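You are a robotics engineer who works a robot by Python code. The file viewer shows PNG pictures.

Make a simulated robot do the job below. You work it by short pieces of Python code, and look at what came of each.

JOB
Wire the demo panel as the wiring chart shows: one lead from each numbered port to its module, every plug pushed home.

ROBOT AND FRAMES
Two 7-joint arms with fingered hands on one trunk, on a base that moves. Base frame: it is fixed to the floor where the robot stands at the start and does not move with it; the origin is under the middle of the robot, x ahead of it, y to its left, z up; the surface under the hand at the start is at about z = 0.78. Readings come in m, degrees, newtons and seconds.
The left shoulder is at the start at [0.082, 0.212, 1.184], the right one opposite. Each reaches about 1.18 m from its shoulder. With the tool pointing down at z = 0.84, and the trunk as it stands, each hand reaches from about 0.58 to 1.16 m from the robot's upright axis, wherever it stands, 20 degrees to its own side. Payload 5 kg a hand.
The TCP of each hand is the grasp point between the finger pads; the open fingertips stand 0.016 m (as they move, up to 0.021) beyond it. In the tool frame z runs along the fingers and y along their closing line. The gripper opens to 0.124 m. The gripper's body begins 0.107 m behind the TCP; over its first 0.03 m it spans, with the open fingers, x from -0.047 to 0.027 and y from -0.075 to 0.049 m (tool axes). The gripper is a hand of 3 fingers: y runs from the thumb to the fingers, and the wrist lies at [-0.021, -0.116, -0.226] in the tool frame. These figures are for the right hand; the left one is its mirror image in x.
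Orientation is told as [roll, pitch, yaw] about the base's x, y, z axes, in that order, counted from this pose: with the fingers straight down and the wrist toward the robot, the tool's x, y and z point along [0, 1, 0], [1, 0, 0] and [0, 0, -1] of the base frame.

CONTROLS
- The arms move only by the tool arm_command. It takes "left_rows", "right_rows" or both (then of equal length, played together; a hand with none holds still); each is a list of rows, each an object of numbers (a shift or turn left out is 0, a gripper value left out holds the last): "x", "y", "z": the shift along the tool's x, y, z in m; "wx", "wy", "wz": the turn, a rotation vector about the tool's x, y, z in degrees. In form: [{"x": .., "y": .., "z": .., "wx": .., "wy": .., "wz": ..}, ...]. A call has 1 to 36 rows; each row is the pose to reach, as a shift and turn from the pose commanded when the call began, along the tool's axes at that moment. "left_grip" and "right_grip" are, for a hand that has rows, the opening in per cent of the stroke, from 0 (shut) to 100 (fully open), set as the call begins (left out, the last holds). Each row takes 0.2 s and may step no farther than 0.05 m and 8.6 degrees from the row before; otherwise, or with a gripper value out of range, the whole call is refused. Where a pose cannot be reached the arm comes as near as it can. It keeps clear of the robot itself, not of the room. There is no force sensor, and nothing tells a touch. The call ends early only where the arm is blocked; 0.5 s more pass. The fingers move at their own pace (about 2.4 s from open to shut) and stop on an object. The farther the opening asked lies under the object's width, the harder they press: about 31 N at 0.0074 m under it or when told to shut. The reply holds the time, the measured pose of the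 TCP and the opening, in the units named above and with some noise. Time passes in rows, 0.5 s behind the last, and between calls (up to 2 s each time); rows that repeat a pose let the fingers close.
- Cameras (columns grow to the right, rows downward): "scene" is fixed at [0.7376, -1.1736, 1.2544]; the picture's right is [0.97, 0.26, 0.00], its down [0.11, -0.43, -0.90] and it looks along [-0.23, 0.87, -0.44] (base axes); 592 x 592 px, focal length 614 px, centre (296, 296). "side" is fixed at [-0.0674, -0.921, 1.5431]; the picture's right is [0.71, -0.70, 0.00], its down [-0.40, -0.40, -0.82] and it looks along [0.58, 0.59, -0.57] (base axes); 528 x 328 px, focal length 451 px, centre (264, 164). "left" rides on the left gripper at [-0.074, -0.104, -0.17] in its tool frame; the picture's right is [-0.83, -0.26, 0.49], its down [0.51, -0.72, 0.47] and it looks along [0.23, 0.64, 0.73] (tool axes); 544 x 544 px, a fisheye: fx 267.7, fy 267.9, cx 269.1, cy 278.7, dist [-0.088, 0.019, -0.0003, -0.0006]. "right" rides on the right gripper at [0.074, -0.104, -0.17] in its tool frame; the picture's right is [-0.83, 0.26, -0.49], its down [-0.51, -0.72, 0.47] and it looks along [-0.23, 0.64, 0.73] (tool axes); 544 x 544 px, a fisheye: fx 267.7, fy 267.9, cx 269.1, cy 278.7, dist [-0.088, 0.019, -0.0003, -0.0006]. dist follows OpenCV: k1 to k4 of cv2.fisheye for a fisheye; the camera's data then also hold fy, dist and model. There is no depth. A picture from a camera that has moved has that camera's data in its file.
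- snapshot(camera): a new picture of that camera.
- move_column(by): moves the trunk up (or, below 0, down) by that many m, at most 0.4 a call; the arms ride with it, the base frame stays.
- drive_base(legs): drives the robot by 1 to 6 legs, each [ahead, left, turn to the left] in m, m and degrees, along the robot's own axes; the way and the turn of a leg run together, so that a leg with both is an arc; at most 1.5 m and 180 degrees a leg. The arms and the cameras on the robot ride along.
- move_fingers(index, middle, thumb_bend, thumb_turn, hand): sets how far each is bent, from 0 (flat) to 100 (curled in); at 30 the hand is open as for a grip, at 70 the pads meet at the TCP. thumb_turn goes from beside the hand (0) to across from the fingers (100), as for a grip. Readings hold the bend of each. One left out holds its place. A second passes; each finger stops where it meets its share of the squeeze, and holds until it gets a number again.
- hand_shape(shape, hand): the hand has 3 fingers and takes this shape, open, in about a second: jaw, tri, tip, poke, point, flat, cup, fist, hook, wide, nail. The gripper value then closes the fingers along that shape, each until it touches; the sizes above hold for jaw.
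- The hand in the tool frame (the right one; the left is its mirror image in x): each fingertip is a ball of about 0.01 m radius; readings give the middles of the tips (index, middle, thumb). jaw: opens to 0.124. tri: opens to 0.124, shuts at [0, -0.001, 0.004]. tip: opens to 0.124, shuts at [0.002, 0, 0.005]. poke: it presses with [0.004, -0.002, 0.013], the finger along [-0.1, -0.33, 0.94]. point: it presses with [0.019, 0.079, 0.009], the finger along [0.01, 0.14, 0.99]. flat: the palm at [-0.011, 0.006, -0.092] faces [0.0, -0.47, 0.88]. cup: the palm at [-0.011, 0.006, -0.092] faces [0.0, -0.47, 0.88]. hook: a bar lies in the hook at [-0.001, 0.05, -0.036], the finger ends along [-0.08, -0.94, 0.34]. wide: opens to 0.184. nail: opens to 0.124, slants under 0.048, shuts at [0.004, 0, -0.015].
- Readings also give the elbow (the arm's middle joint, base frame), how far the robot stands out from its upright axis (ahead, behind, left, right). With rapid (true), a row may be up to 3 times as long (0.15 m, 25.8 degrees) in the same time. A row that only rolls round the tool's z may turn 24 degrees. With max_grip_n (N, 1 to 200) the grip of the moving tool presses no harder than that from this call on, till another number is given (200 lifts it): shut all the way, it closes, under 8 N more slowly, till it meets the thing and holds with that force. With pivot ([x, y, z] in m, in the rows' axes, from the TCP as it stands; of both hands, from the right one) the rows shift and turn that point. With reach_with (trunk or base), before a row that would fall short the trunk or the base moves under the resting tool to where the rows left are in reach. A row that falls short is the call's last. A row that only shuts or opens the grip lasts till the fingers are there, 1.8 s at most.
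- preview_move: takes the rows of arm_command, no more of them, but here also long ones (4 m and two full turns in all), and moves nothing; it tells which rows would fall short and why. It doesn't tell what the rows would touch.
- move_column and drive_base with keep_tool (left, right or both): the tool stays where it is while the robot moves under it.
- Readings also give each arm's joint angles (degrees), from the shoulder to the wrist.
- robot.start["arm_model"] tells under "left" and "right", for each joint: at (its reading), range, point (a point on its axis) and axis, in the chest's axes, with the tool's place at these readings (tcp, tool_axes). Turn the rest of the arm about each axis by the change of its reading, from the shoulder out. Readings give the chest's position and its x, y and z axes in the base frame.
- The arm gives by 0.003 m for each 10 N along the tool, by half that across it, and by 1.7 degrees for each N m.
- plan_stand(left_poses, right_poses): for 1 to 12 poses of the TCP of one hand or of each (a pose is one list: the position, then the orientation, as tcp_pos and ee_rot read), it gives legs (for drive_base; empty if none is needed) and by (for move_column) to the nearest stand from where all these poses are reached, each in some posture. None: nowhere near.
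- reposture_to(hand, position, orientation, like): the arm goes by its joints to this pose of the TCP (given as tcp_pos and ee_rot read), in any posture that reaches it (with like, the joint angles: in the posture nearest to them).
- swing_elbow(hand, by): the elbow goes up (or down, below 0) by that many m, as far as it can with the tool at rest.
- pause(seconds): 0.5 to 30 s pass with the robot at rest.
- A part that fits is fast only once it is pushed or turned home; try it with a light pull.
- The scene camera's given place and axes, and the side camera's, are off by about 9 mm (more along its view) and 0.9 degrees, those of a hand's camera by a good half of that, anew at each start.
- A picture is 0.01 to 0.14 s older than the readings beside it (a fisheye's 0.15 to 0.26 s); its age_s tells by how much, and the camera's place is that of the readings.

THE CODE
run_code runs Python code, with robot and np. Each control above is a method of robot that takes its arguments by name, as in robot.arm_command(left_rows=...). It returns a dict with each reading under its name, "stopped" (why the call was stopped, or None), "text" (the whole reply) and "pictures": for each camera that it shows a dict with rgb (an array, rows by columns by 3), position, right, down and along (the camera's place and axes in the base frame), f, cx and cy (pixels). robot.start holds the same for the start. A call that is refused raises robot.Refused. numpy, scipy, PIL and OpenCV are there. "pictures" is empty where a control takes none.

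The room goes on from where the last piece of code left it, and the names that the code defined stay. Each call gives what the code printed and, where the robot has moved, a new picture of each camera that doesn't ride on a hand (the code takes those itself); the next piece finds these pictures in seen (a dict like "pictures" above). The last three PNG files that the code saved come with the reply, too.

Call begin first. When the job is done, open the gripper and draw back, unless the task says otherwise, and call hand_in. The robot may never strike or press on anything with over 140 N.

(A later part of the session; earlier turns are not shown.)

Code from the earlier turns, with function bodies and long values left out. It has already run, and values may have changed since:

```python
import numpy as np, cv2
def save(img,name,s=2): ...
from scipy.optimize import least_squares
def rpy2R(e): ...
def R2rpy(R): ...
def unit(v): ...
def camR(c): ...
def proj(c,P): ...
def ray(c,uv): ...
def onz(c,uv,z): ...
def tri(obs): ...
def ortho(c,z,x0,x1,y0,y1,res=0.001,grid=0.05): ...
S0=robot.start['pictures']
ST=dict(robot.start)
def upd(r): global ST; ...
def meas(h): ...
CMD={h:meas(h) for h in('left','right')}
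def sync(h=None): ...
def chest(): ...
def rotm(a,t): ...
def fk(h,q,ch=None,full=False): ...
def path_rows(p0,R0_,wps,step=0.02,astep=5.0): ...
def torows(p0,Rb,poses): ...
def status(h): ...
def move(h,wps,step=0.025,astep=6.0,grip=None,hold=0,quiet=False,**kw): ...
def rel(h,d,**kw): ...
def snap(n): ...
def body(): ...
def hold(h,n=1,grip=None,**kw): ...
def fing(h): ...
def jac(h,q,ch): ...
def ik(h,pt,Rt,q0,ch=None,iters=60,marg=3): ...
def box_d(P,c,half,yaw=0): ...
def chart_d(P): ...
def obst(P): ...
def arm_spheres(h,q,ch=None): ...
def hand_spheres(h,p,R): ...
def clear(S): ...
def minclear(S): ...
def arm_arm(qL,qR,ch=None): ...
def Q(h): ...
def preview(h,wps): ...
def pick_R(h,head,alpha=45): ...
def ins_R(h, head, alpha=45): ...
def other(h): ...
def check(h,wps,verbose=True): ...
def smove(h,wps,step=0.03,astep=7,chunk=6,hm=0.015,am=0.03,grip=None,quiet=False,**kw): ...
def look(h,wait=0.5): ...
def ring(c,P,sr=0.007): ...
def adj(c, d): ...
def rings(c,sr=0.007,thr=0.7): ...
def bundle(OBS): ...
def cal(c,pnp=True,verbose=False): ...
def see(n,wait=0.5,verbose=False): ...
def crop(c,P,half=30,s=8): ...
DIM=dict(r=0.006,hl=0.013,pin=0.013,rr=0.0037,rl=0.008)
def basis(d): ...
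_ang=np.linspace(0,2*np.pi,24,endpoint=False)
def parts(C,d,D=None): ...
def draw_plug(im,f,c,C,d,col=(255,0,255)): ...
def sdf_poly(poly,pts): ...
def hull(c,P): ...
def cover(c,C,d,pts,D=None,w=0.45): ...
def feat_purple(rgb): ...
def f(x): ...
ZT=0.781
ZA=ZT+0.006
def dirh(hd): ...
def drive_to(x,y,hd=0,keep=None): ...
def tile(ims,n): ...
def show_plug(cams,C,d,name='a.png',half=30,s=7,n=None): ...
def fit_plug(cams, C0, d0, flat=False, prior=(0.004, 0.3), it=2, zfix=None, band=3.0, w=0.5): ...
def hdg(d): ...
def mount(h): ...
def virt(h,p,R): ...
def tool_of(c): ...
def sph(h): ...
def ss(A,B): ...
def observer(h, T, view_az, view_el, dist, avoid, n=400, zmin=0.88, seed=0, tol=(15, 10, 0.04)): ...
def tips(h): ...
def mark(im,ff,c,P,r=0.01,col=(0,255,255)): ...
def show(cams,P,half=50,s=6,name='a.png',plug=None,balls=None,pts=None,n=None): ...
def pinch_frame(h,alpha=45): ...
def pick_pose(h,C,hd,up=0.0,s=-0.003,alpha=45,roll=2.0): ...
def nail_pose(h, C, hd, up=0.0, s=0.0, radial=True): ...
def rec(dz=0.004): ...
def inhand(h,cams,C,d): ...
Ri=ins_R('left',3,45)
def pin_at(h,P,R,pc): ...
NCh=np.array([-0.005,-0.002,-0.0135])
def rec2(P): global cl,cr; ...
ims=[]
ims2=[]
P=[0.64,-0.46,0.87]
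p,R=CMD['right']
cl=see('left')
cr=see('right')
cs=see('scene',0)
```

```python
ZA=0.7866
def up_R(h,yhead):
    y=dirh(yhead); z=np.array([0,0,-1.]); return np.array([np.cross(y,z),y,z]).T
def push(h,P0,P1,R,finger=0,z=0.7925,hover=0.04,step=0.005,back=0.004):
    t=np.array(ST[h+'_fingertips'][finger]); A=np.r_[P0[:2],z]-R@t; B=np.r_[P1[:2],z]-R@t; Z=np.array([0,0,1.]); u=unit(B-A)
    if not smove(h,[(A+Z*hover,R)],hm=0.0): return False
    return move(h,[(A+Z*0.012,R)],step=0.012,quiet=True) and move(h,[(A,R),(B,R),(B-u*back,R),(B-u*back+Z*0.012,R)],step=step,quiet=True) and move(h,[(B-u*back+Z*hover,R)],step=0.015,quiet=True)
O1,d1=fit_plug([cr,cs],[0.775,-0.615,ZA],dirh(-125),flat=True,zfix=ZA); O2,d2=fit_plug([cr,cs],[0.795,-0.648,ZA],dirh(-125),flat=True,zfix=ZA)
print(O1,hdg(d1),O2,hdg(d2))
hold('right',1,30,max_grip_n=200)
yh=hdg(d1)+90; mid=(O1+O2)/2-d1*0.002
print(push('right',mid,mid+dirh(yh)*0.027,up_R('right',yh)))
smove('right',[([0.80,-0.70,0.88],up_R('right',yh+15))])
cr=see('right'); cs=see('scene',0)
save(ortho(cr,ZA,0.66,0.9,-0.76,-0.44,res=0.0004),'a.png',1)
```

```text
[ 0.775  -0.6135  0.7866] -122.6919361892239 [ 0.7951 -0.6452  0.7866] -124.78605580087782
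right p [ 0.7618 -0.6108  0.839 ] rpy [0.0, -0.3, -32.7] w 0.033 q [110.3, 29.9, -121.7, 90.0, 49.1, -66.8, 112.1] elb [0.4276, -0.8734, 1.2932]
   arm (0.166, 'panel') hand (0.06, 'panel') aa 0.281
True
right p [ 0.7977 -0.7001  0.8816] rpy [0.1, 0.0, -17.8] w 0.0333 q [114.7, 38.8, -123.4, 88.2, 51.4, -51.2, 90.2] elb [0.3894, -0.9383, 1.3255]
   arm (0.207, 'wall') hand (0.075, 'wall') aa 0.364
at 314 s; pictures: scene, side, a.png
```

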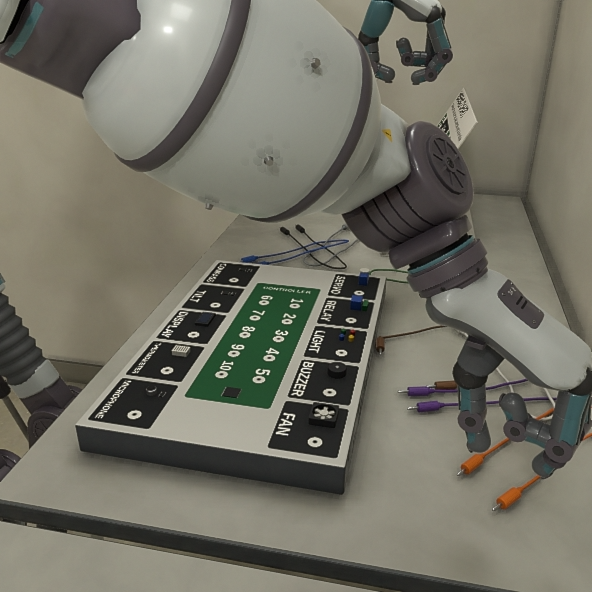

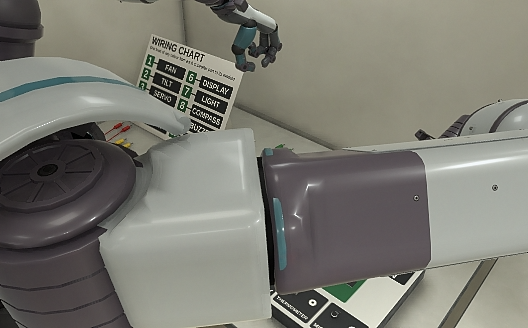

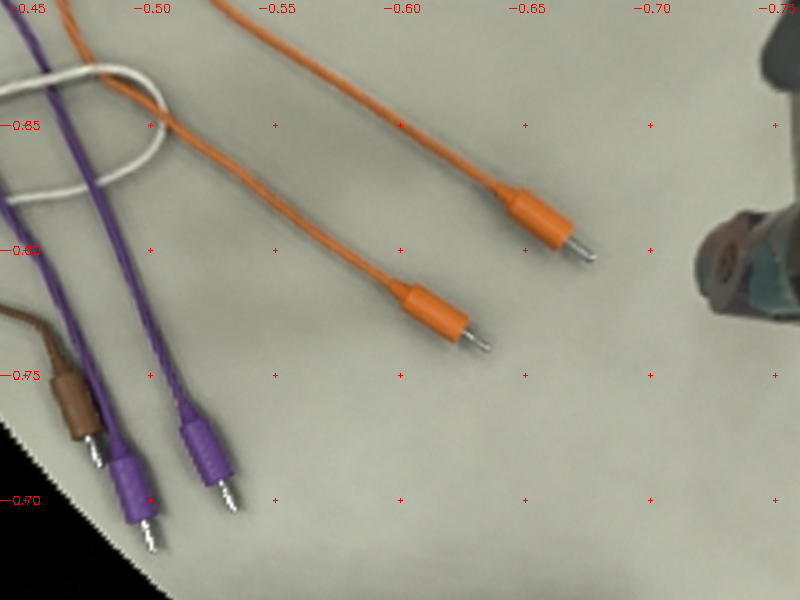

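```python
NC={'right':np.array([0.0045,-0.001,-0.0155]),'left':np.array([-0.0045,-0.001,-0.0155])}
def nail_pose(h,C,hd,up=0.0,s=0.0,radial=False):
    sg=1 if h=='right' else -1; d=dirh(hd)
    x=d*sg*(1 if radial else -1); z=np.array([0,0,-1.]); R=np.array([x,np.cross(z,x),z]).T
    R=R@rotm([0,0,1],np.radians(5*sg))
    return np.array([C[0],C[1],C[2]+0.0024+up])+d*s-R@NC[h],R
def nail_pick(h,C,d,s=0.007,radial=False,g=18,F=5,lift=0.03,shape=True,hover=0.04):
    hd=hdg(d)
    if shape and ST[h+'_shape']!='nail': upd(robot.hand_shape(shape='nail',hand=h))
    hold(h,1,g,max_grip_n=F)
    if not smove(h,[nail_pose(h,C,hd,hover,s,radial)],hm=0.0): return False
    move(h,[nail_pose(h,C,hd,0.012,s,radial)],step=0.012,quiet=True)
    move(h,[nail_pose(h,C,hd,0.0,s,radial)],step=0.004,hold=2,quiet=True)
    t=tips(h); print('tips z',t[[0,2],2],'mid-C',((t[0]+t[2])/2-C-d*s)*1000)
    if t[[0,2],2].mean()>C[2]+0.0058: print('TOO HIGH'); return False
    hold(h,1,0,max_grip_n=F); hold(h,1); fing(h)
    rel(h,[0,0,lift],step=0.006,quiet=True); fing(h); return True
O1,d1=fit_plug([cr,cs],O1,d1,flat=True,zfix=ZA); print(O1,hdg(d1))
print(nail_pick('right',O1,d1))
cr=see('right'); cs=see('scene',0)
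show([cr,cs],O1+[0,0,0.03],45,8,plug=(O1+[0,0,0.03],d1))
```

```text
[ 0.7747 -0.6132  0.7866] -123.2279995122753
right p [ 0.771  -0.621   0.8149] rpy [0.1, -0.7, -38.1] w 0.0234 q [107.6, 28.1, -121.8, 85.6, 49.8, -67.6, 115.4] elb [0.4378, -0.8614, 1.2805]
   arm (0.141, 'panel') hand (0.055, 'table') aa 0.302
tips z [0.7912 0.792 ] mid-C [1.1231 1.6658 5.0031]
nail 0.0065 [74.0, 99.0, 50.0, 100.0] [[0.005, 0.0118, -0.0139], [-0.0129, -0.0049, -0.067], [0.0029, -0.0153, -0.0174]]
nail 0.0053 [74.0, 99.0, 50.0, 100.0] [[0.005, 0.0118, -0.0139], [-0.013, -0.0038, -0.0693], [0.0029, -0.0153, -0.0174]]
True
at 325 s; pictures: scene, side, a.png
```

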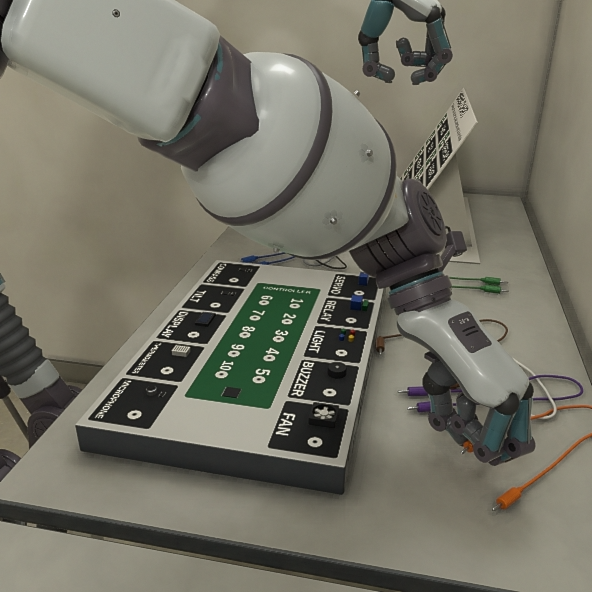

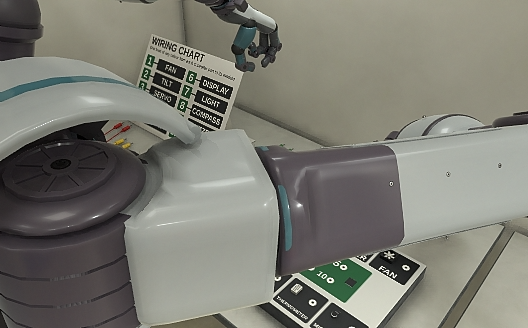

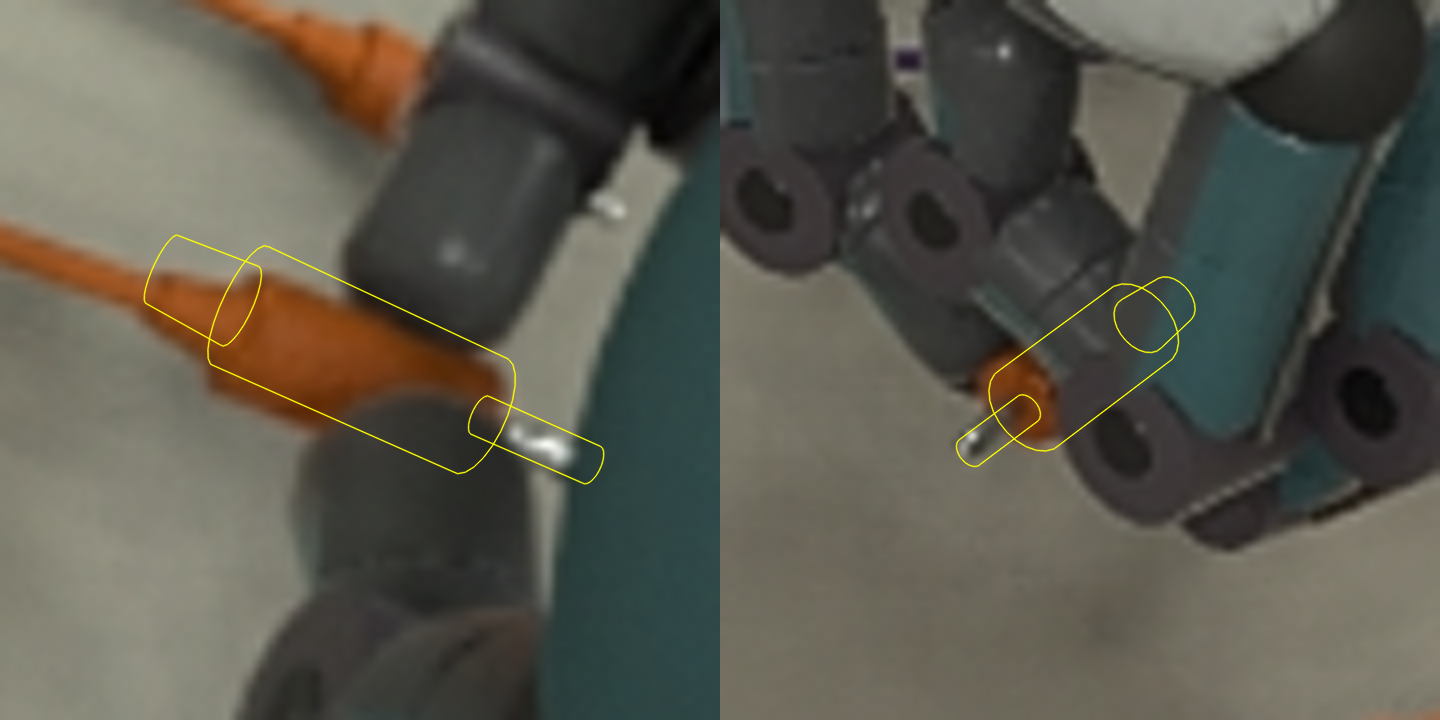

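```python
p,R=CMD['right']
smove('right',[(p+[0.01,0.0,0.10],R)],step=0.015,quiet=True)
a1=see('scene',0)
smove('right',[([0.76,-0.62,1.05],rpy2R([0,0,-20]))],step=0.015)
a2=see('scene',0.5); cr=see('right',0); fing('right')
save(np.hstack([a1['rgb'][200:520,330:],a2['rgb'][200:520,330:]]),'a.png',3); save(cr['rgb'],'b.png',1.6)
```

```text
right p [ 0.7598 -0.6179  1.0513] rpy [0.1, -0.3, -20.0] w 0.0061 q [125.6, 38.2, -116.9, 100.1, 60.5, -67.7, 91.3] elb [0.3814, -0.9332, 1.4096]
   arm (0.242, 'wall') hand (0.11, 'wall') aa 0.243
nail 0.0061 [75.0, 100.0, 50.0, 100.0] [[0.0065, 0.0111, -0.0152], [-0.0129, -0.0023, -0.0688], [0.0029, -0.0153, -0.0174]]
at 331 s; pictures: scene, side, a.png, b.png
```

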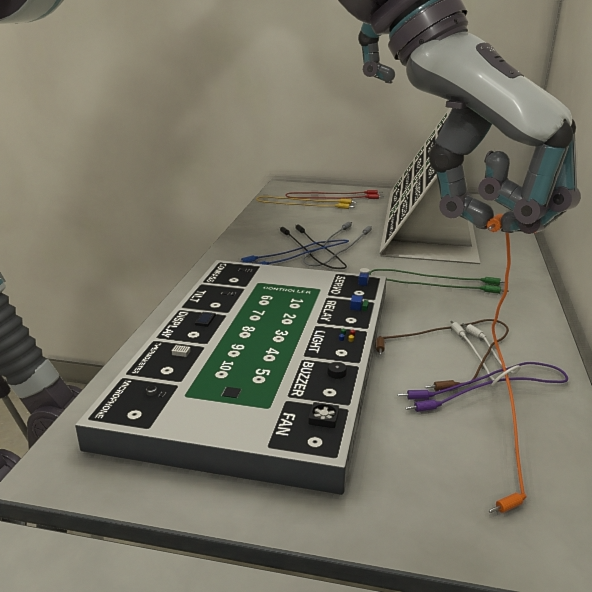

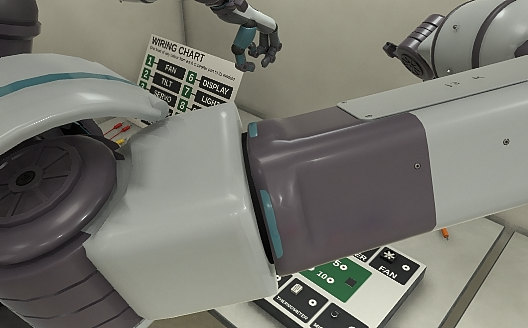

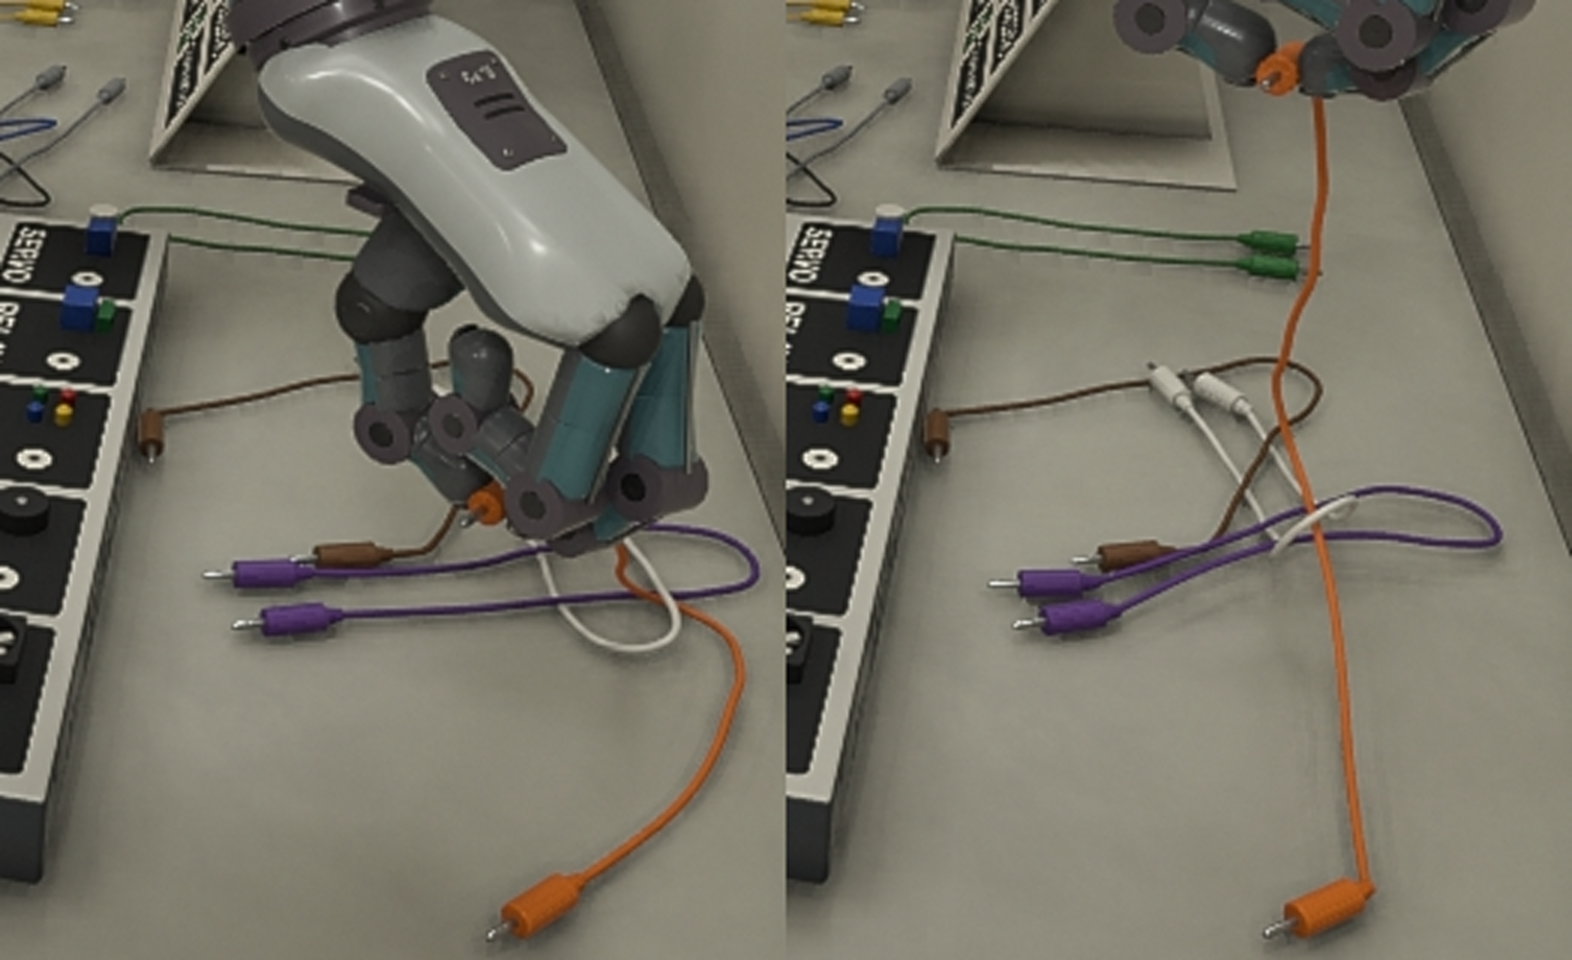

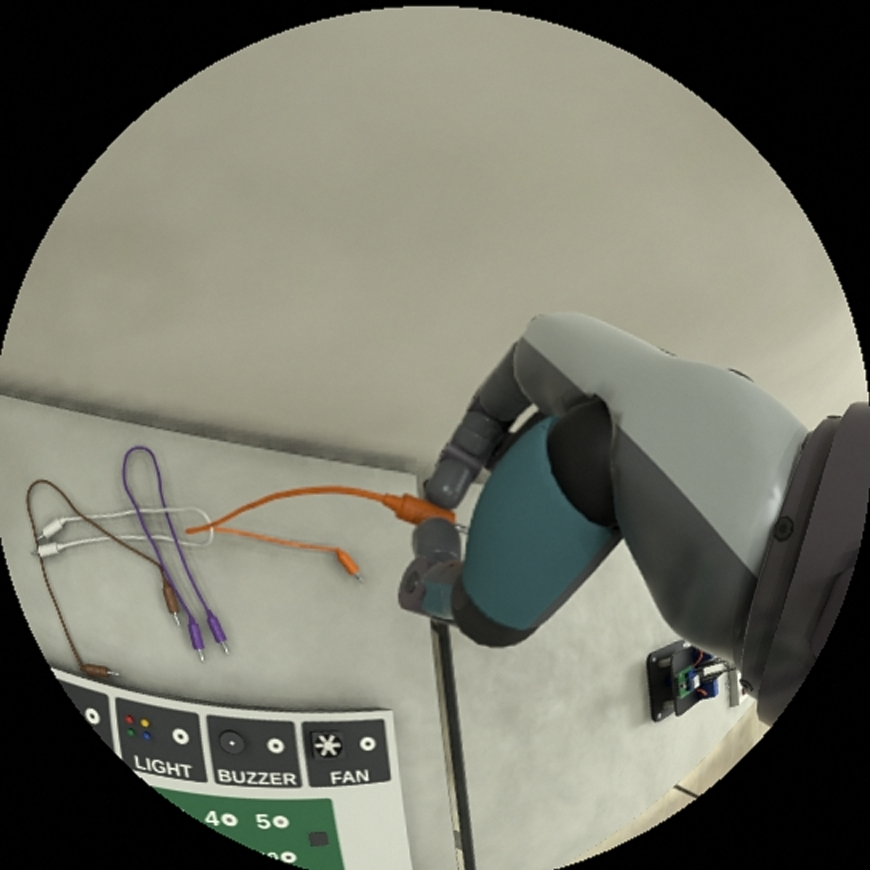

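```python
smove('left',[([0.58,-0.12,1.15],rpy2R([0,-10,0]))],quiet=True)
ims=[]
for P,e in [([0.76,-0.54,1.14],[0,-10,-10]),([0.75,-0.50,1.24],[0,-20,0]),([0.74,-0.48,1.33],[0,-30,0])]:
    if not smove('right',[(P,rpy2R(e))],step=0.012): break
    a2=see('scene',0.5); ims.append(a2['rgb'][100:520,330:]); print(ST['right_width'])
save(np.hstack(ims),'a.png',2)
```

```text
right p [ 0.7587 -0.5381  1.1405] rpy [0.0, -10.2, -9.9] w 0.0061 q [130.9, 34.1, -114.7, 104.7, 55.1, -68.0, 91.3] elb [0.3882, -0.9026, 1.4522]
   arm (0.279, 'wall') hand (0.113, 'wall') aa 0.258
0.0061
right p [ 0.7504 -0.4982  1.2359] rpy [0.0, -20.1, -0.1] w 0.0057 q [137.8, 35.3, -111.9, 109.9, 50.8, -65.1, 88.3] elb [0.3726, -0.9076, 1.4876]
   arm (0.317, 'wall') hand (0.128, 'wall') aa 0.224
0.0058
right p [ 0.7396 -0.4769  1.3307] rpy [0.2, -30.2, 0.1] w 0.0058 q [141.5, 34.4, -109.3, 112.6, 45.4, -69.1, 91.9] elb [0.3559, -0.9007, 1.5235]
   arm (0.354, 'wall') hand (0.148, 'wall') aa 0.214
0.0058
at 343 s; pictures: scene, side, a.png
```

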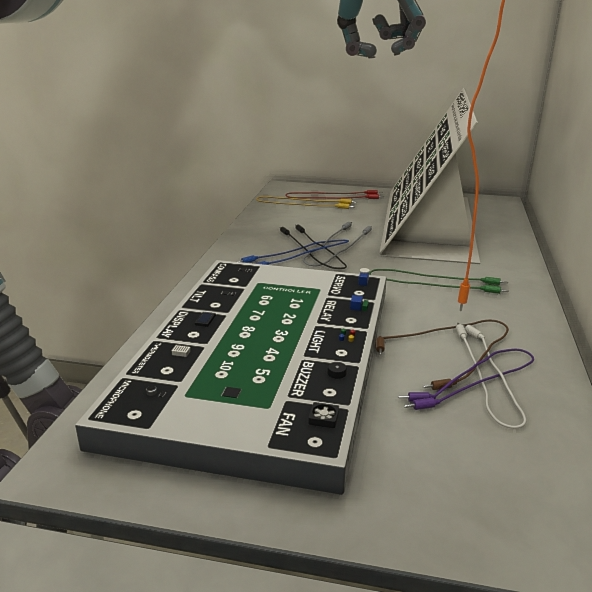

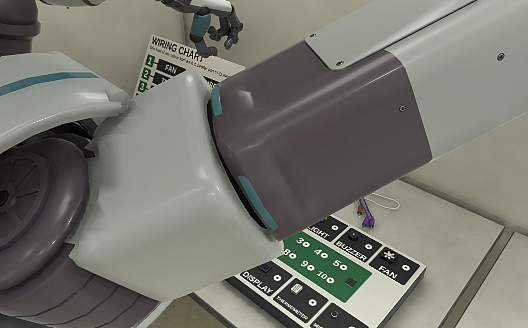

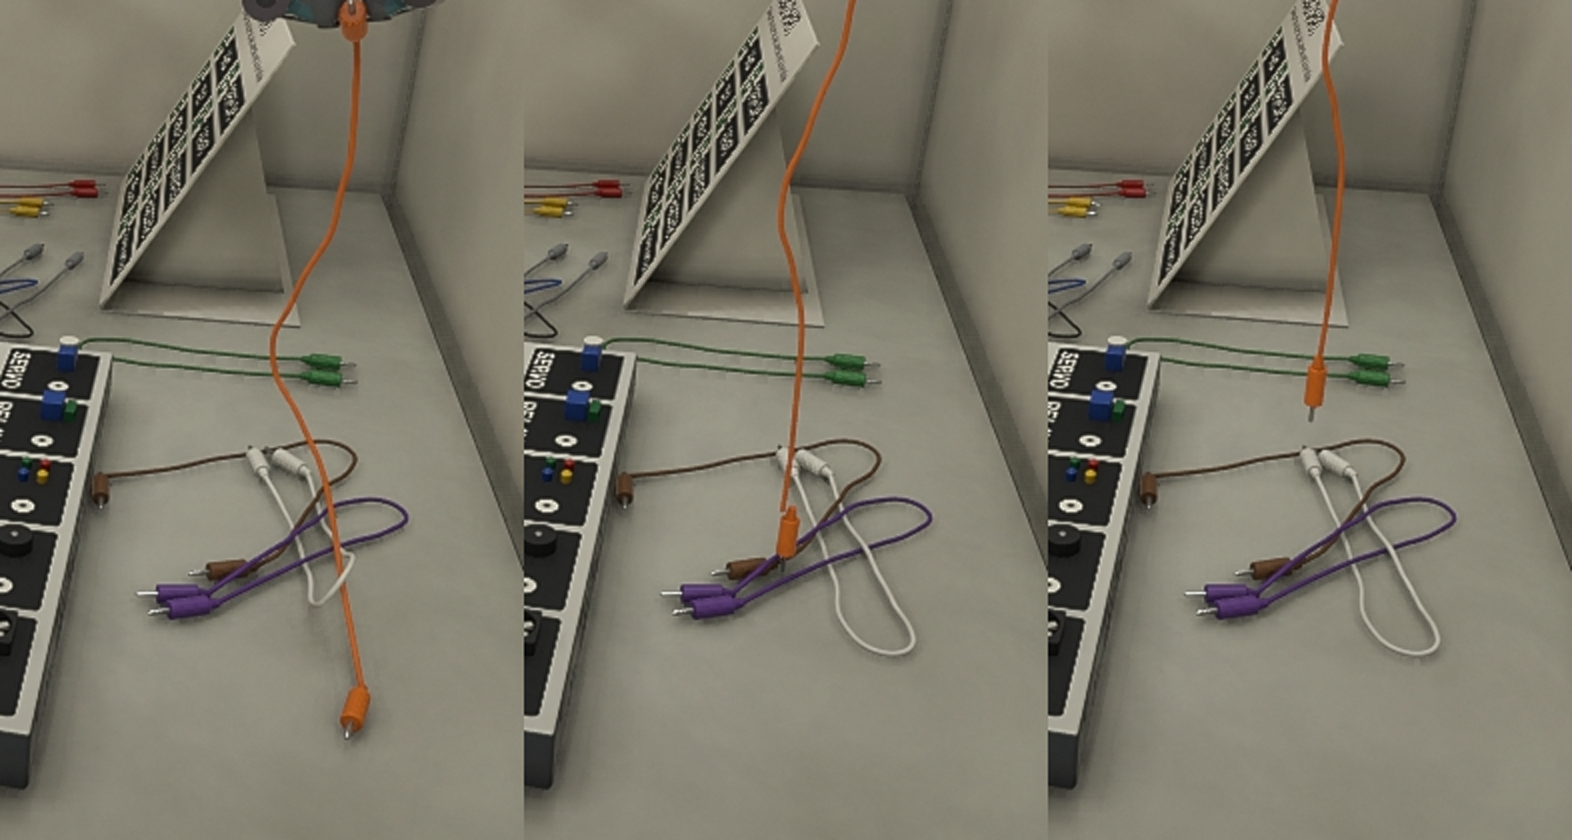

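```python
PC={'right':np.array([0.0013,-0.0004,0.0044]),'left':np.array([-0.0013,-0.0004,0.0044])}
def grasp_pose(h,C,d,head,s=-0.004,alpha=45,back=0.0):
    # tip pinch on a plug with axis d; the fingers point along heading head
    dd,y,dn=pinch_frame(h,alpha); d=unit(d); n=dirh(head); n=unit(n-d*(n@d))
    R=np.array([d,n,np.cross(d,n)]).T@np.array([dd,dn,np.cross(dd,dn)])
    return np.array(C)+d*s-n*back-R@PC[h],R
DOWN=np.array([0,0,-1.])
upd(robot.hand_shape(shape='tip',hand='left')); hold('left',1,24,max_grip_n=6)
smove('right',[([0.68,-0.56,1.385],rpy2R([0,-30,0]))],step=0.01)
cs=see('scene',1.0); cr=see('right',0)
save(cr['rgb'],'b.png',1.3)
smove('left',[([0.5,-0.3,1.05],rpy2R([10,0,-20])),grasp_pose('left',[0.69,-0.5,0.93],DOWN,-15,back=0.10)])
ims=[]
for i in range(6):
    cs=see('scene',0.5 if i<4 else 2.3); ims.append(crop(cs,[0.69,-0.5,0.93],45,3)[0])
cl=see('left',0)
save(tile(ims,6),'a.png',1); save(cl['rgb'],'c.png',1.5)
```

```text
right p [ 0.6781 -0.5575  1.3857] rpy [0.2, -30.2, 0.1] w 0.0057 q [147.9, 46.2, -107.6, 121.0, 51.4, -69.8, 85.0] elb [0.2832, -0.9836, 1.5305]
   arm (0.373, 'mini') hand (0.213, 'wall') aa 0.291
left p [ 0.5934 -0.4754  0.9369] rpy [45.2, -5.2, -103.3] w 0.0274 q [109.7, 43.0, -119.7, 118.5, 6.4, -15.4, 21.8] elb [0.3733, 0.0643, 1.3009]
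   arm (0.2, 'panel') hand (0.105, 'panel') aa 0.331
at 365 s; pictures: scene, side, b.png, a.png, c.png
```

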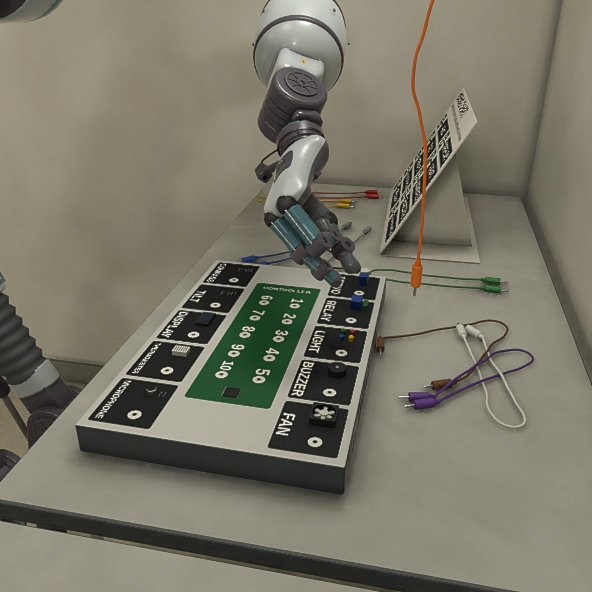

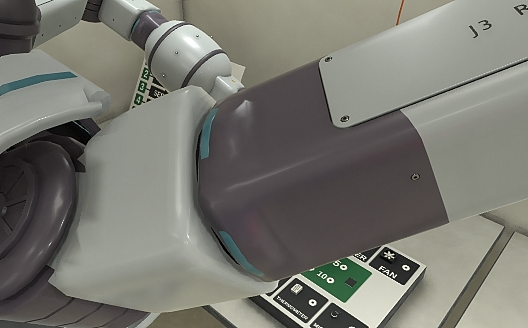

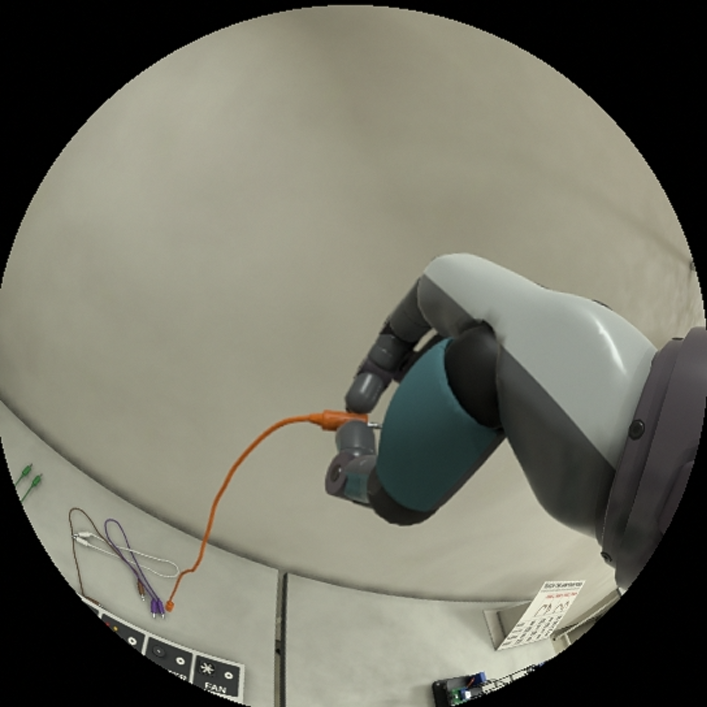

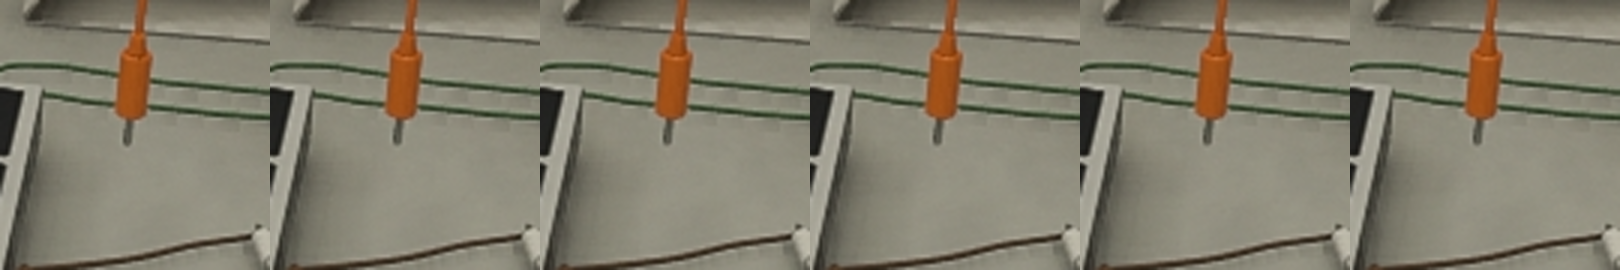

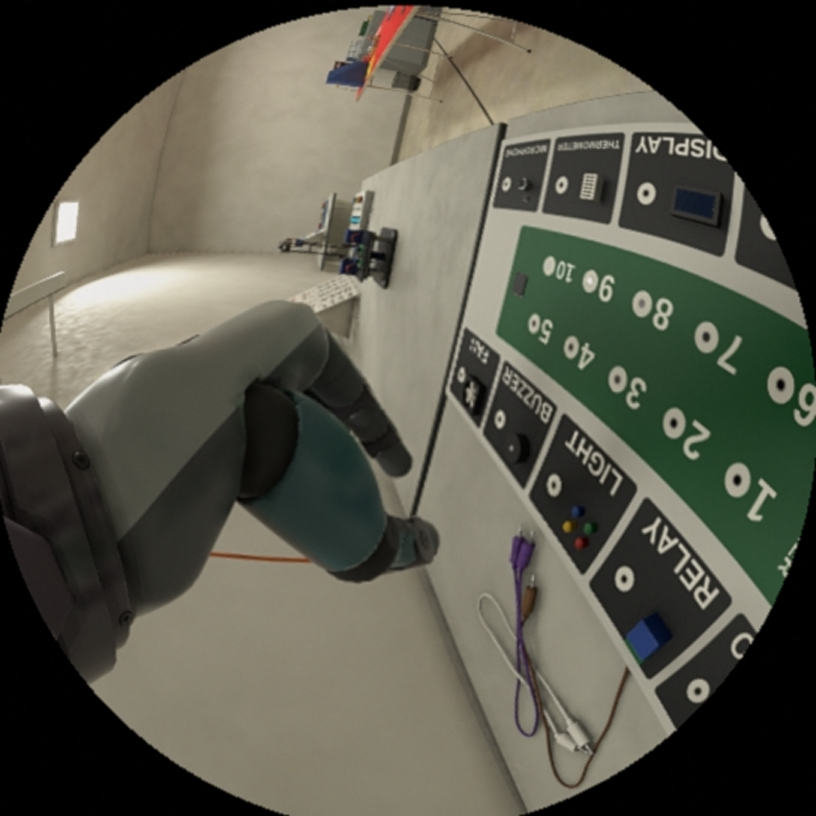

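```python
def caps(h,pR=None):
    p,R=pR or meas(h); s=1 if h=='right' else -1; T=np.array(ST[h+'_fingertips'])*[s,1,1]; i,m,t=T
    if ST[h+'_shape']=='nail':
        I=[i,i+[0.001,0.019,-0.007],i+[0.004,0.044,-0.024],np.array([0.012,0.055,-0.105])]; B=[t,t+[-0.001,-0.030,-0.010],t+[-0.002,-0.042,-0.055],np.array([0.01,-0.03,-0.12])]
    else:
        I=[i,i+[0.001,0.010,-0.018],i+[0.005,0.031,-0.041],np.array([0.012,0.055,-0.105])]; B=[t,t+[0,-0.011,-0.028],t+[0,-0.025,-0.072],np.array([0.01,-0.03,-0.12])]
    M=[m,m+[0,0.008,0.018],np.array([-0.014,0.042,-0.039]),np.array([-0.016,0.05,-0.105])]
    S=[]
    for L,rs in((I,[0.0097,0.0125,0.0145,0.013]),(B,[0.010,0.016,0.016,0.022]),(M,[0.0097,0.0125,0.0145,0.013])):
        for k in range(3):
            for u in np.linspace(0,1,9):
                r=rs[k]+(rs[k+1]-rs[k])*(u**3 if k==0 else u)
                S.append(np.r_[R@((L[k]+(L[k+1]-L[k])*u)*[s,1,1])+p,r])
    return np.array(S)
def see(n,wait=0.5,verbose=False):
    c=cal(look(n,wait),verbose=verbose)
    c['occ']=np.vstack([caps(h,tool_of(c) if h==n else None) for h in CMD]); return c
def occluded(c,g,C,d,pad=0.0008):
    if 'occ' not in c: return np.zeros(len(g),bool)
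    S=c['occ']; v=S[:,:3]-c['position']; D=np.linalg.norm(v,axis=1); Dp=np.linalg.norm(C-c['position'])
    k=(D<Dp+0.006)&(v@c['along']>0); 
    if not k.any(): return np.zeros(len(g),bool)
    u0=g.mean(0); r0=ray(c,u0); ru=ray(c,u0+[1,0])-r0; rv=ray(c,u0+[0,1])-r0
    rays=r0+np.outer(g[:,0]-u0[0],ru)+np.outer(g[:,1]-u0[1],rv); rays/=np.linalg.norm(rays,axis=1,keepdims=True)
    t=rays@v[k].T; dist2=D[k]**2-t**2
    return (dist2<(S[k,3]+pad)**2).any(1)
def fit_plug(cams,C0,d0,flat=False,prior=(0.004,0.3),it=2,zfix=None,band=3.0,w=0.5,lum=0.35,extra=None):
    C0=np.array(C0,float); C=C0.copy(); d=unit(d0)
    for k in range(it):
        dat=[]
        for c in cams:
            u=proj(c,C)[0]; R_=int(0.032*c['f']/np.linalg.norm(C-c['position']))+5
            g=np.mgrid[-R_:R_+1,-R_:R_+1].reshape(2,-1).T+np.round(u).astype(int); H,W=c['rgb'].shape[:2]
            g=g[(g[:,0]>=0)&(g[:,0]<W)&(g[:,1]>=0)&(g[:,1]<H)]
            if len(g)<20: continue
            S=np.minimum(*[sdf_poly(hull(c,p),g) for p in parts(C,d)[:2]]); m=S<band; g=g[m]; S=S[m]
            if len(g)<20: continue
            m=~occluded(c,g.astype(float),C,d); g=g[m]; S=S[m]
            if (S<0).sum()<8 or (S>1.5).sum()<8: continue
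            rgb=c['rgb'][g[:,1],g[:,0]].astype(float); n=rgb.mean(1)+25
            X=np.c_[(rgb[:,0]-rgb[:,1])/n*100,(rgb[:,2]-rgb[:,1])/n*100,rgb.mean(1)*lum]
            ins=S<-1.0 if (S<-1).sum()>5 else S<0
            fi=np.median(X[ins],0); bg=np.median(X[S>1.5],0); v=fi-bg
            Cv=np.cov((np.vstack([X[ins]-fi,X[S>1.5]-bg])).T)+np.eye(3)*9; wv=np.linalg.solve(Cv,v)
            y=np.clip((X-bg)@wv/(v@wv),0,1); dat.append((c,g.astype(float),y))
        _,e1,e2=basis(d); Cb,db=C.copy(),d.copy()
        def un(x):
            Cn=Cb+x[:3]; dn=unit(db+x[3]*30*e1+x[4]*30*e2)
            if flat: dn=unit(dn*[1,1,0])
            if zfix: Cn[2]=zfix
            return Cn,dn
        def f(x):
            Cn,dn=un(x); o=[]
            for c,g,y in dat:
                cv=cover(c,Cn,dn,g,w=w); o.append((np.maximum(cv[0],cv[1])-y)/0.3)
            if extra: o.append(extra(Cn,dn))
            return np.concatenate(o+[(Cn-C0)/prior[0],(dn-unit(d0))/prior[1],x*1.0])
        s=least_squares(f,np.zeros(5),x_scale=0.001,loss='soft_l1',max_nfev=25); C,d=un(s.x)
    return C,d
def chroma(c,col):
    x=c['rgb'].astype(np.float32); n=x.mean(2,keepdims=True)+25; X=np.concatenate([(x[...,[0,2]]-x[...,[1]])/n,x.mean(2,keepdims=True)/400],2)
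    k=np.array(col,np.float32); nk=k.mean()+25; K=np.r_[(k[[0,2]]-k[1])/nk,k.mean()/400]
    return np.linalg.norm(X-K,axis=2)
def search_plug(cams,C0,d,col,rng=(0.04,0.04,0.04),step=0.002,thr=0.3):
    # coarse grid search: barrel points must be plug coloured in all cameras
    G=np.stack(np.meshgrid(*[np.arange(-r,r+1e-9,step) for r in rng],indexing='ij'),-1).reshape(-1,3)+np.array(C0); sc=np.zeros(len(G)); d=unit(d)
    for c in cams:
        M=cv2.GaussianBlur((chroma(c,col)<thr).astype(np.float32),(0,0),0.8); e=unit(np.cross(d,np.array(C0)-c['position']))
        for s in(-0.01,-0.003,0.004,0.01):
            for t in(-0.004,0,0.004):
                uv=proj(c,G+d*s+e*t); ok=(uv[:,0]>0)&(uv[:,1]>0)&(uv[:,0]<M.shape[1]-1)&(uv[:,1]<M.shape[0]-1); ii=np.round(uv[ok]).astype(int); sc[ok]+=M[ii[:,1],ii[:,0]]
    sc-=np.linalg.norm(G-C0,axis=1)*5
    return G[sc.argmax()],sc.max()/12/len(cams)
smove('left',[grasp_pose('left',[0.69,-0.5,0.975],DOWN,-15,back=0.07)])
cl=see('left',verbose=True); cr=see('right',0,verbose=True); cs=see('scene',0)
u=np.round(proj(cs,[0.69,-0.5,0.93])[0]).astype(int); COL={'orange':cs['rgb'][u[1]-2:u[1]+3,u[0]-1:u[0]+2].mean((0,1))}; print(COL)
C,sc=search_plug([cl,cr,cs],[0.69,-0.5,0.93],DOWN,COL['orange']); print(C,sc)
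C,d=fit_plug([cl,cr,cs],C,DOWN); print(C,d); show([cl,cr,cs],C,30,7,plug=(C,d))
```

```text
left p [ 0.6222 -0.4825  0.9807] rpy [45.1, -5.3, -103.2] w 0.0274 q [117.0, 40.6, -122.2, 116.6, 12.2, -12.7, 22.4] elb [0.3858, 0.0513, 1.3475]
   arm (0.244, 'panel') hand (0.149, 'panel') aa 0.289
left pnp 13 [-0.2 -1.6 -0.2] [0.01 0.02 0.  ] 0.14
{'orange': array([142.8   , 140.3333, 125.1333])}
[ 0.698 -0.49   0.922] 0.9976638389447534
[ 0.705  -0.488   0.9229] [ 0.4222  0.8362 -0.35  ]
at 367 s; pictures: scene, side, a.png
```

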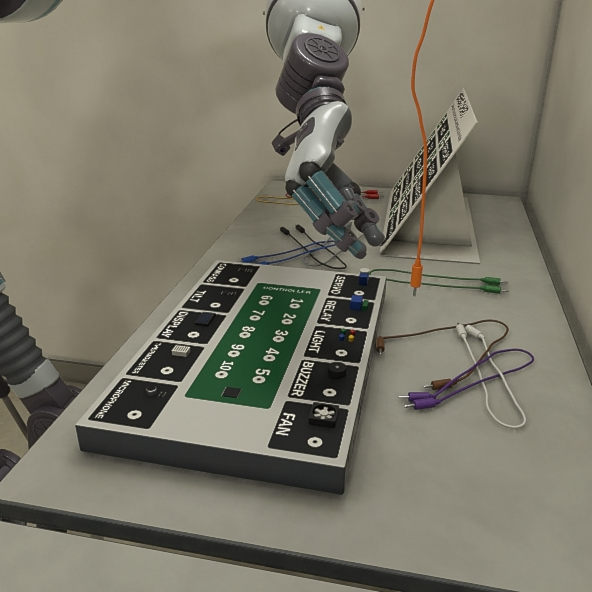

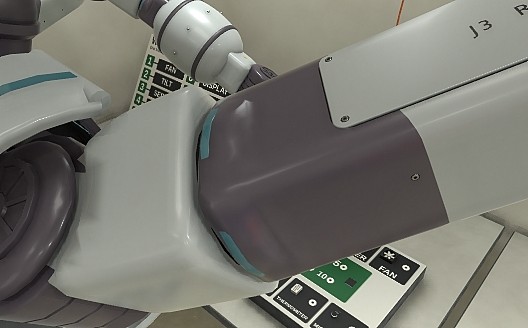

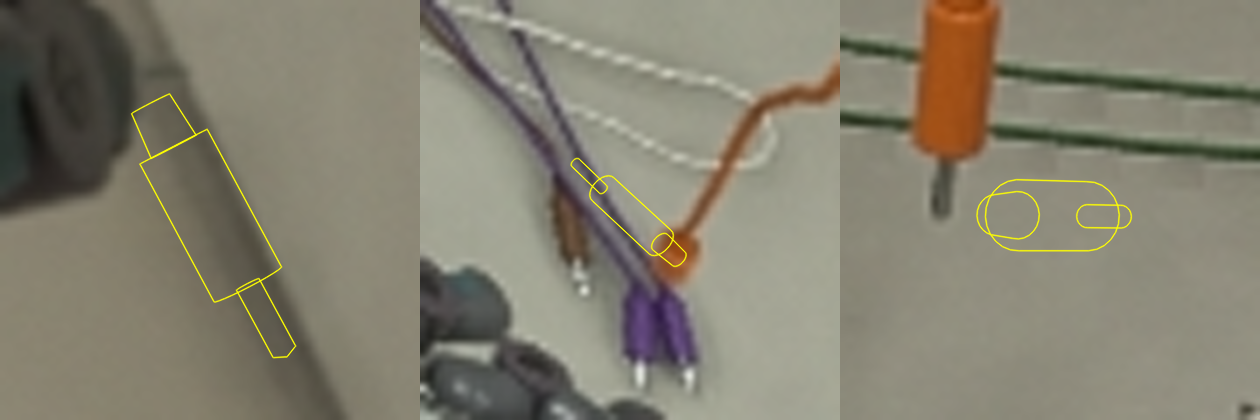

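```python
im0=S0['scene']['rgb'].astype(float)
for k,(u,v) in dict(orange=(475,463),purple=(418,390),brown=(442,357),white=(496,325),green=(492,281),blue=(248,259),black=(284,231),grey=(347,226),red=(372,192),yellow=(343,206)).items():
    COL[k]=np.median(im0[v-1:v+2,u-1:u+2].reshape(-1,3),0); print(k,COL[k])
C,sc=search_plug([cr,cs],[0.69,-0.5,0.95],DOWN,COL['orange'],rng=(0.05,0.05,0.05),step=0.003); print(C,sc)
C,d=fit_plug([cl,cr,cs],C,DOWN); print(C,d); show([cl,cr,cs],C,30,7,plug=(C,d))
```

```text
orange [174.  88.  26.]
purple [73. 46. 94.]
brown [92. 65. 43.]
white [183. 178. 163.]
green [40. 75. 38.]
blue [35. 56. 97.]
black [30. 28. 24.]
grey [71. 73. 68.]
red [79. 16. 11.]
yellow [106.  84.  20.]
[ 0.688 -0.505  0.954] 0.7205995158435455
[ 0.6871 -0.5035  0.9545] [-0.0009  0.0359 -0.9994]
at 367 s; pictures: a.png
```

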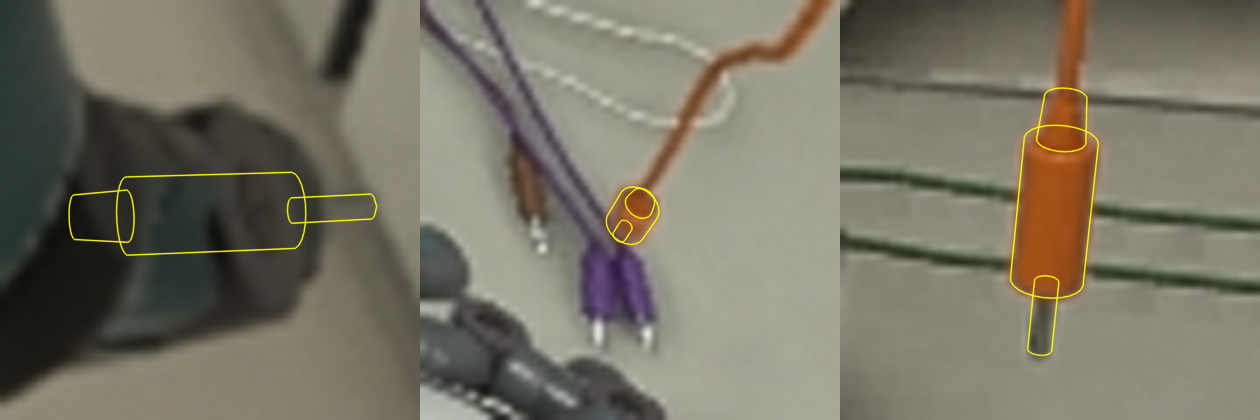

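```python
def tool_now(h,c=None):
    return tool_of(c) if c is not None else meas(h)
def servo(h,goal,c):
    # correct the command by the error the camera shows
    p,R=tool_of(c); pc,Rc=CMD[h]
    return pc+(goal[0]-p), goal[1]@R.T@Rc
HEAD=-15
move('left',[grasp_pose('left',C,DOWN,HEAD,back=0.03),grasp_pose('left',C,DOWN,HEAD,back=0.0)],step=0.01,hold=1)
cl=see('left',1.5,verbose=True); cr=see('right',0,verbose=True); cs=see('scene',0)
C,d=fit_plug([cl,cr,cs],C,DOWN); print(C,d); print('in hand',inhand('left',[cl],C,d)); fing('left')
g=grasp_pose('left',C,DOWN,HEAD); print('err',(g[0]-tool_of(cl)[0])*1000)
show([cl,cr,cs],C,30,7,plug=(C,d))
```

```text
left p [ 0.6853 -0.5035  0.9638] rpy [45.1, -5.3, -103.2] w 0.0274 q [115.3, 34.7, -121.7, 105.5, 13.7, -7.2, 22.5] elb [0.4122, 0.0105, 1.339]
   err mm [ 0.3 -0.5  1.2] deg 0.27
left pnp 11 [-0.5 -1.3 -0.1] [ 0.04  0.01 -0.  ] 0.22
[ 0.6868 -0.5034  0.9539] [-0.0313  0.0119 -0.9994]
in hand (array([-0.0064, -0.0019,  0.0073]), array([-0.7284, -0.0972,  0.6782]))
tip 0.0274 [59.0, 93.0, 61.0, 100.0] [[-0.0019, 0.0256, 0.0054], [0.0128, -0.0044, -0.057], [-0.0002, -0.0263, 0.0039]]
err [-1.2319  1.288  -1.7621]
at 371 s; pictures: scene, side, a.png
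```

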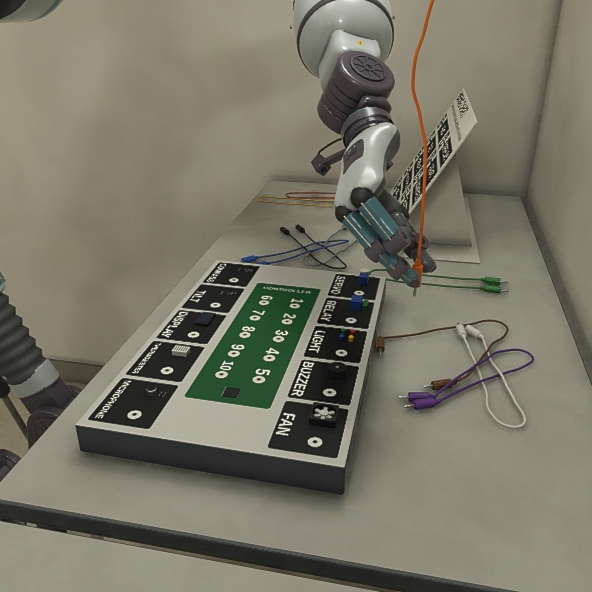

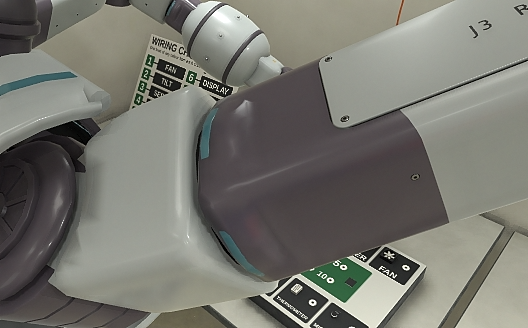

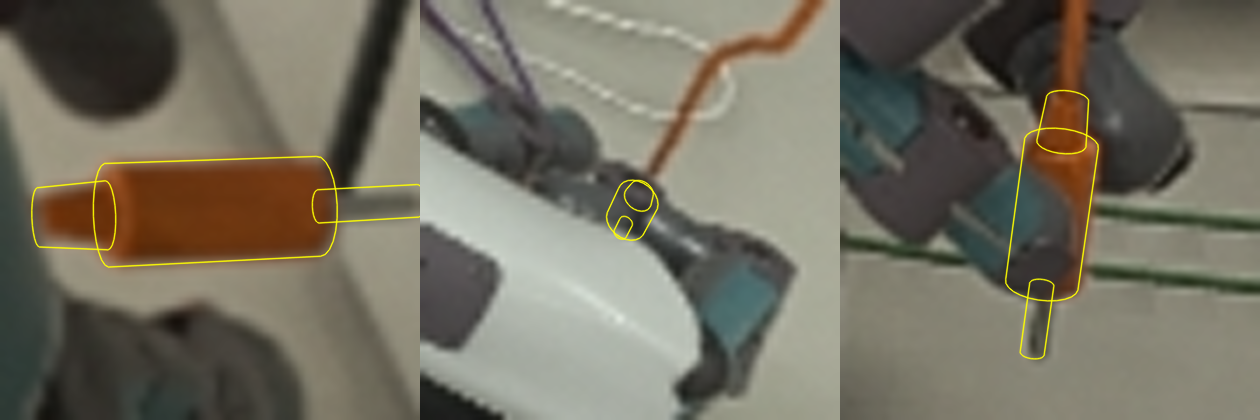

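```python
DIM.update(r=0.0055,hl=0.0127,pin=0.014,rr=0.0035,rl=0.008)
def parts(C,d,D=None):
    D=D or DIM; d,e1,e2=basis(d); cir=np.outer(np.cos(_ang),e1)+np.outer(np.sin(_ang),e2)
    cyl=lambda s0,s1,r0,r1:np.vstack([C+d*s0+cir*r0,C+d*s1+cir*r1])
    return [cyl(-D['hl'],D['hl'],D['r'],D['r']),cyl(-D['hl']-D['rl'],-D['hl'],D['rr']*0.65,D['rr']),np.vstack([cyl(D['hl'],D['hl']+D['pin']-0.001,0.0018,0.0018),C+d*(D['hl']+D['pin'])])]
move('left',[servo('left',g,cl)],hold=1,quiet=True)
cl=see('left',1.0); cs=see('scene',0); C,d=fit_plug([cl,cs],C,DOWN); print('err',(grasp_pose('left',C,DOWN,HEAD)[0]-tool_of(cl)[0])*1000)
hold('left',1,13,max_grip_n=6); hold('left',1,0,max_grip_n=6); hold('left',2); fing('left')
ims=[]
for w in(0.5,5):
    cl=see('left',w); cs=see('scene',0); C,d=fit_plug([cl,cs],C,d); print(C,d,inhand('left',[cl],C,d)); fing('left')
    for c in(cl,cs):
        im,ff,_=crop(c,C+d*0.004,28,7); draw_plug(im,ff,c,C,d,(255,255,0)); ims.append(im)
save(tile(ims,4),'a.png',1)
```

```text
err [0.4291 0.0491 0.5747]
tip 0.0039 [65.0, 100.0, 69.0, 100.0] [[-0.0033, 0.0145, 0.0064], [0.013, -0.0037, -0.07], [0.0005, -0.0143, 0.0041]]
[ 0.6876 -0.5038  0.9541] [ 0.0141 -0.0436 -0.999 ] (array([-0.0027, -0.0008,  0.0072]), array([-0.6846, -0.0574,  0.7267]))
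tip 0.0039 [65.0, 100.0, 69.0, 100.0] [[-0.0033, 0.0145, 0.0064], [0.0126, -0.0032, -0.0707], [0.0005, -0.0143, 0.0041]]
[ 0.6869 -0.5039  0.9543] [ 0.0091  0.0282 -0.9996] (array([-0.0031, -0.0005,  0.0066]), array([-0.6955, -0.1258,  0.7074]))
tip 0.0067 [65.0, 100.0, 67.0, 100.0] [[-0.0033, 0.0145, 0.0064], [0.0126, -0.0032, -0.0707], [-0.0007, -0.0144, 0.0034]]
at 381 s; pictures: scene, side, a.png
```

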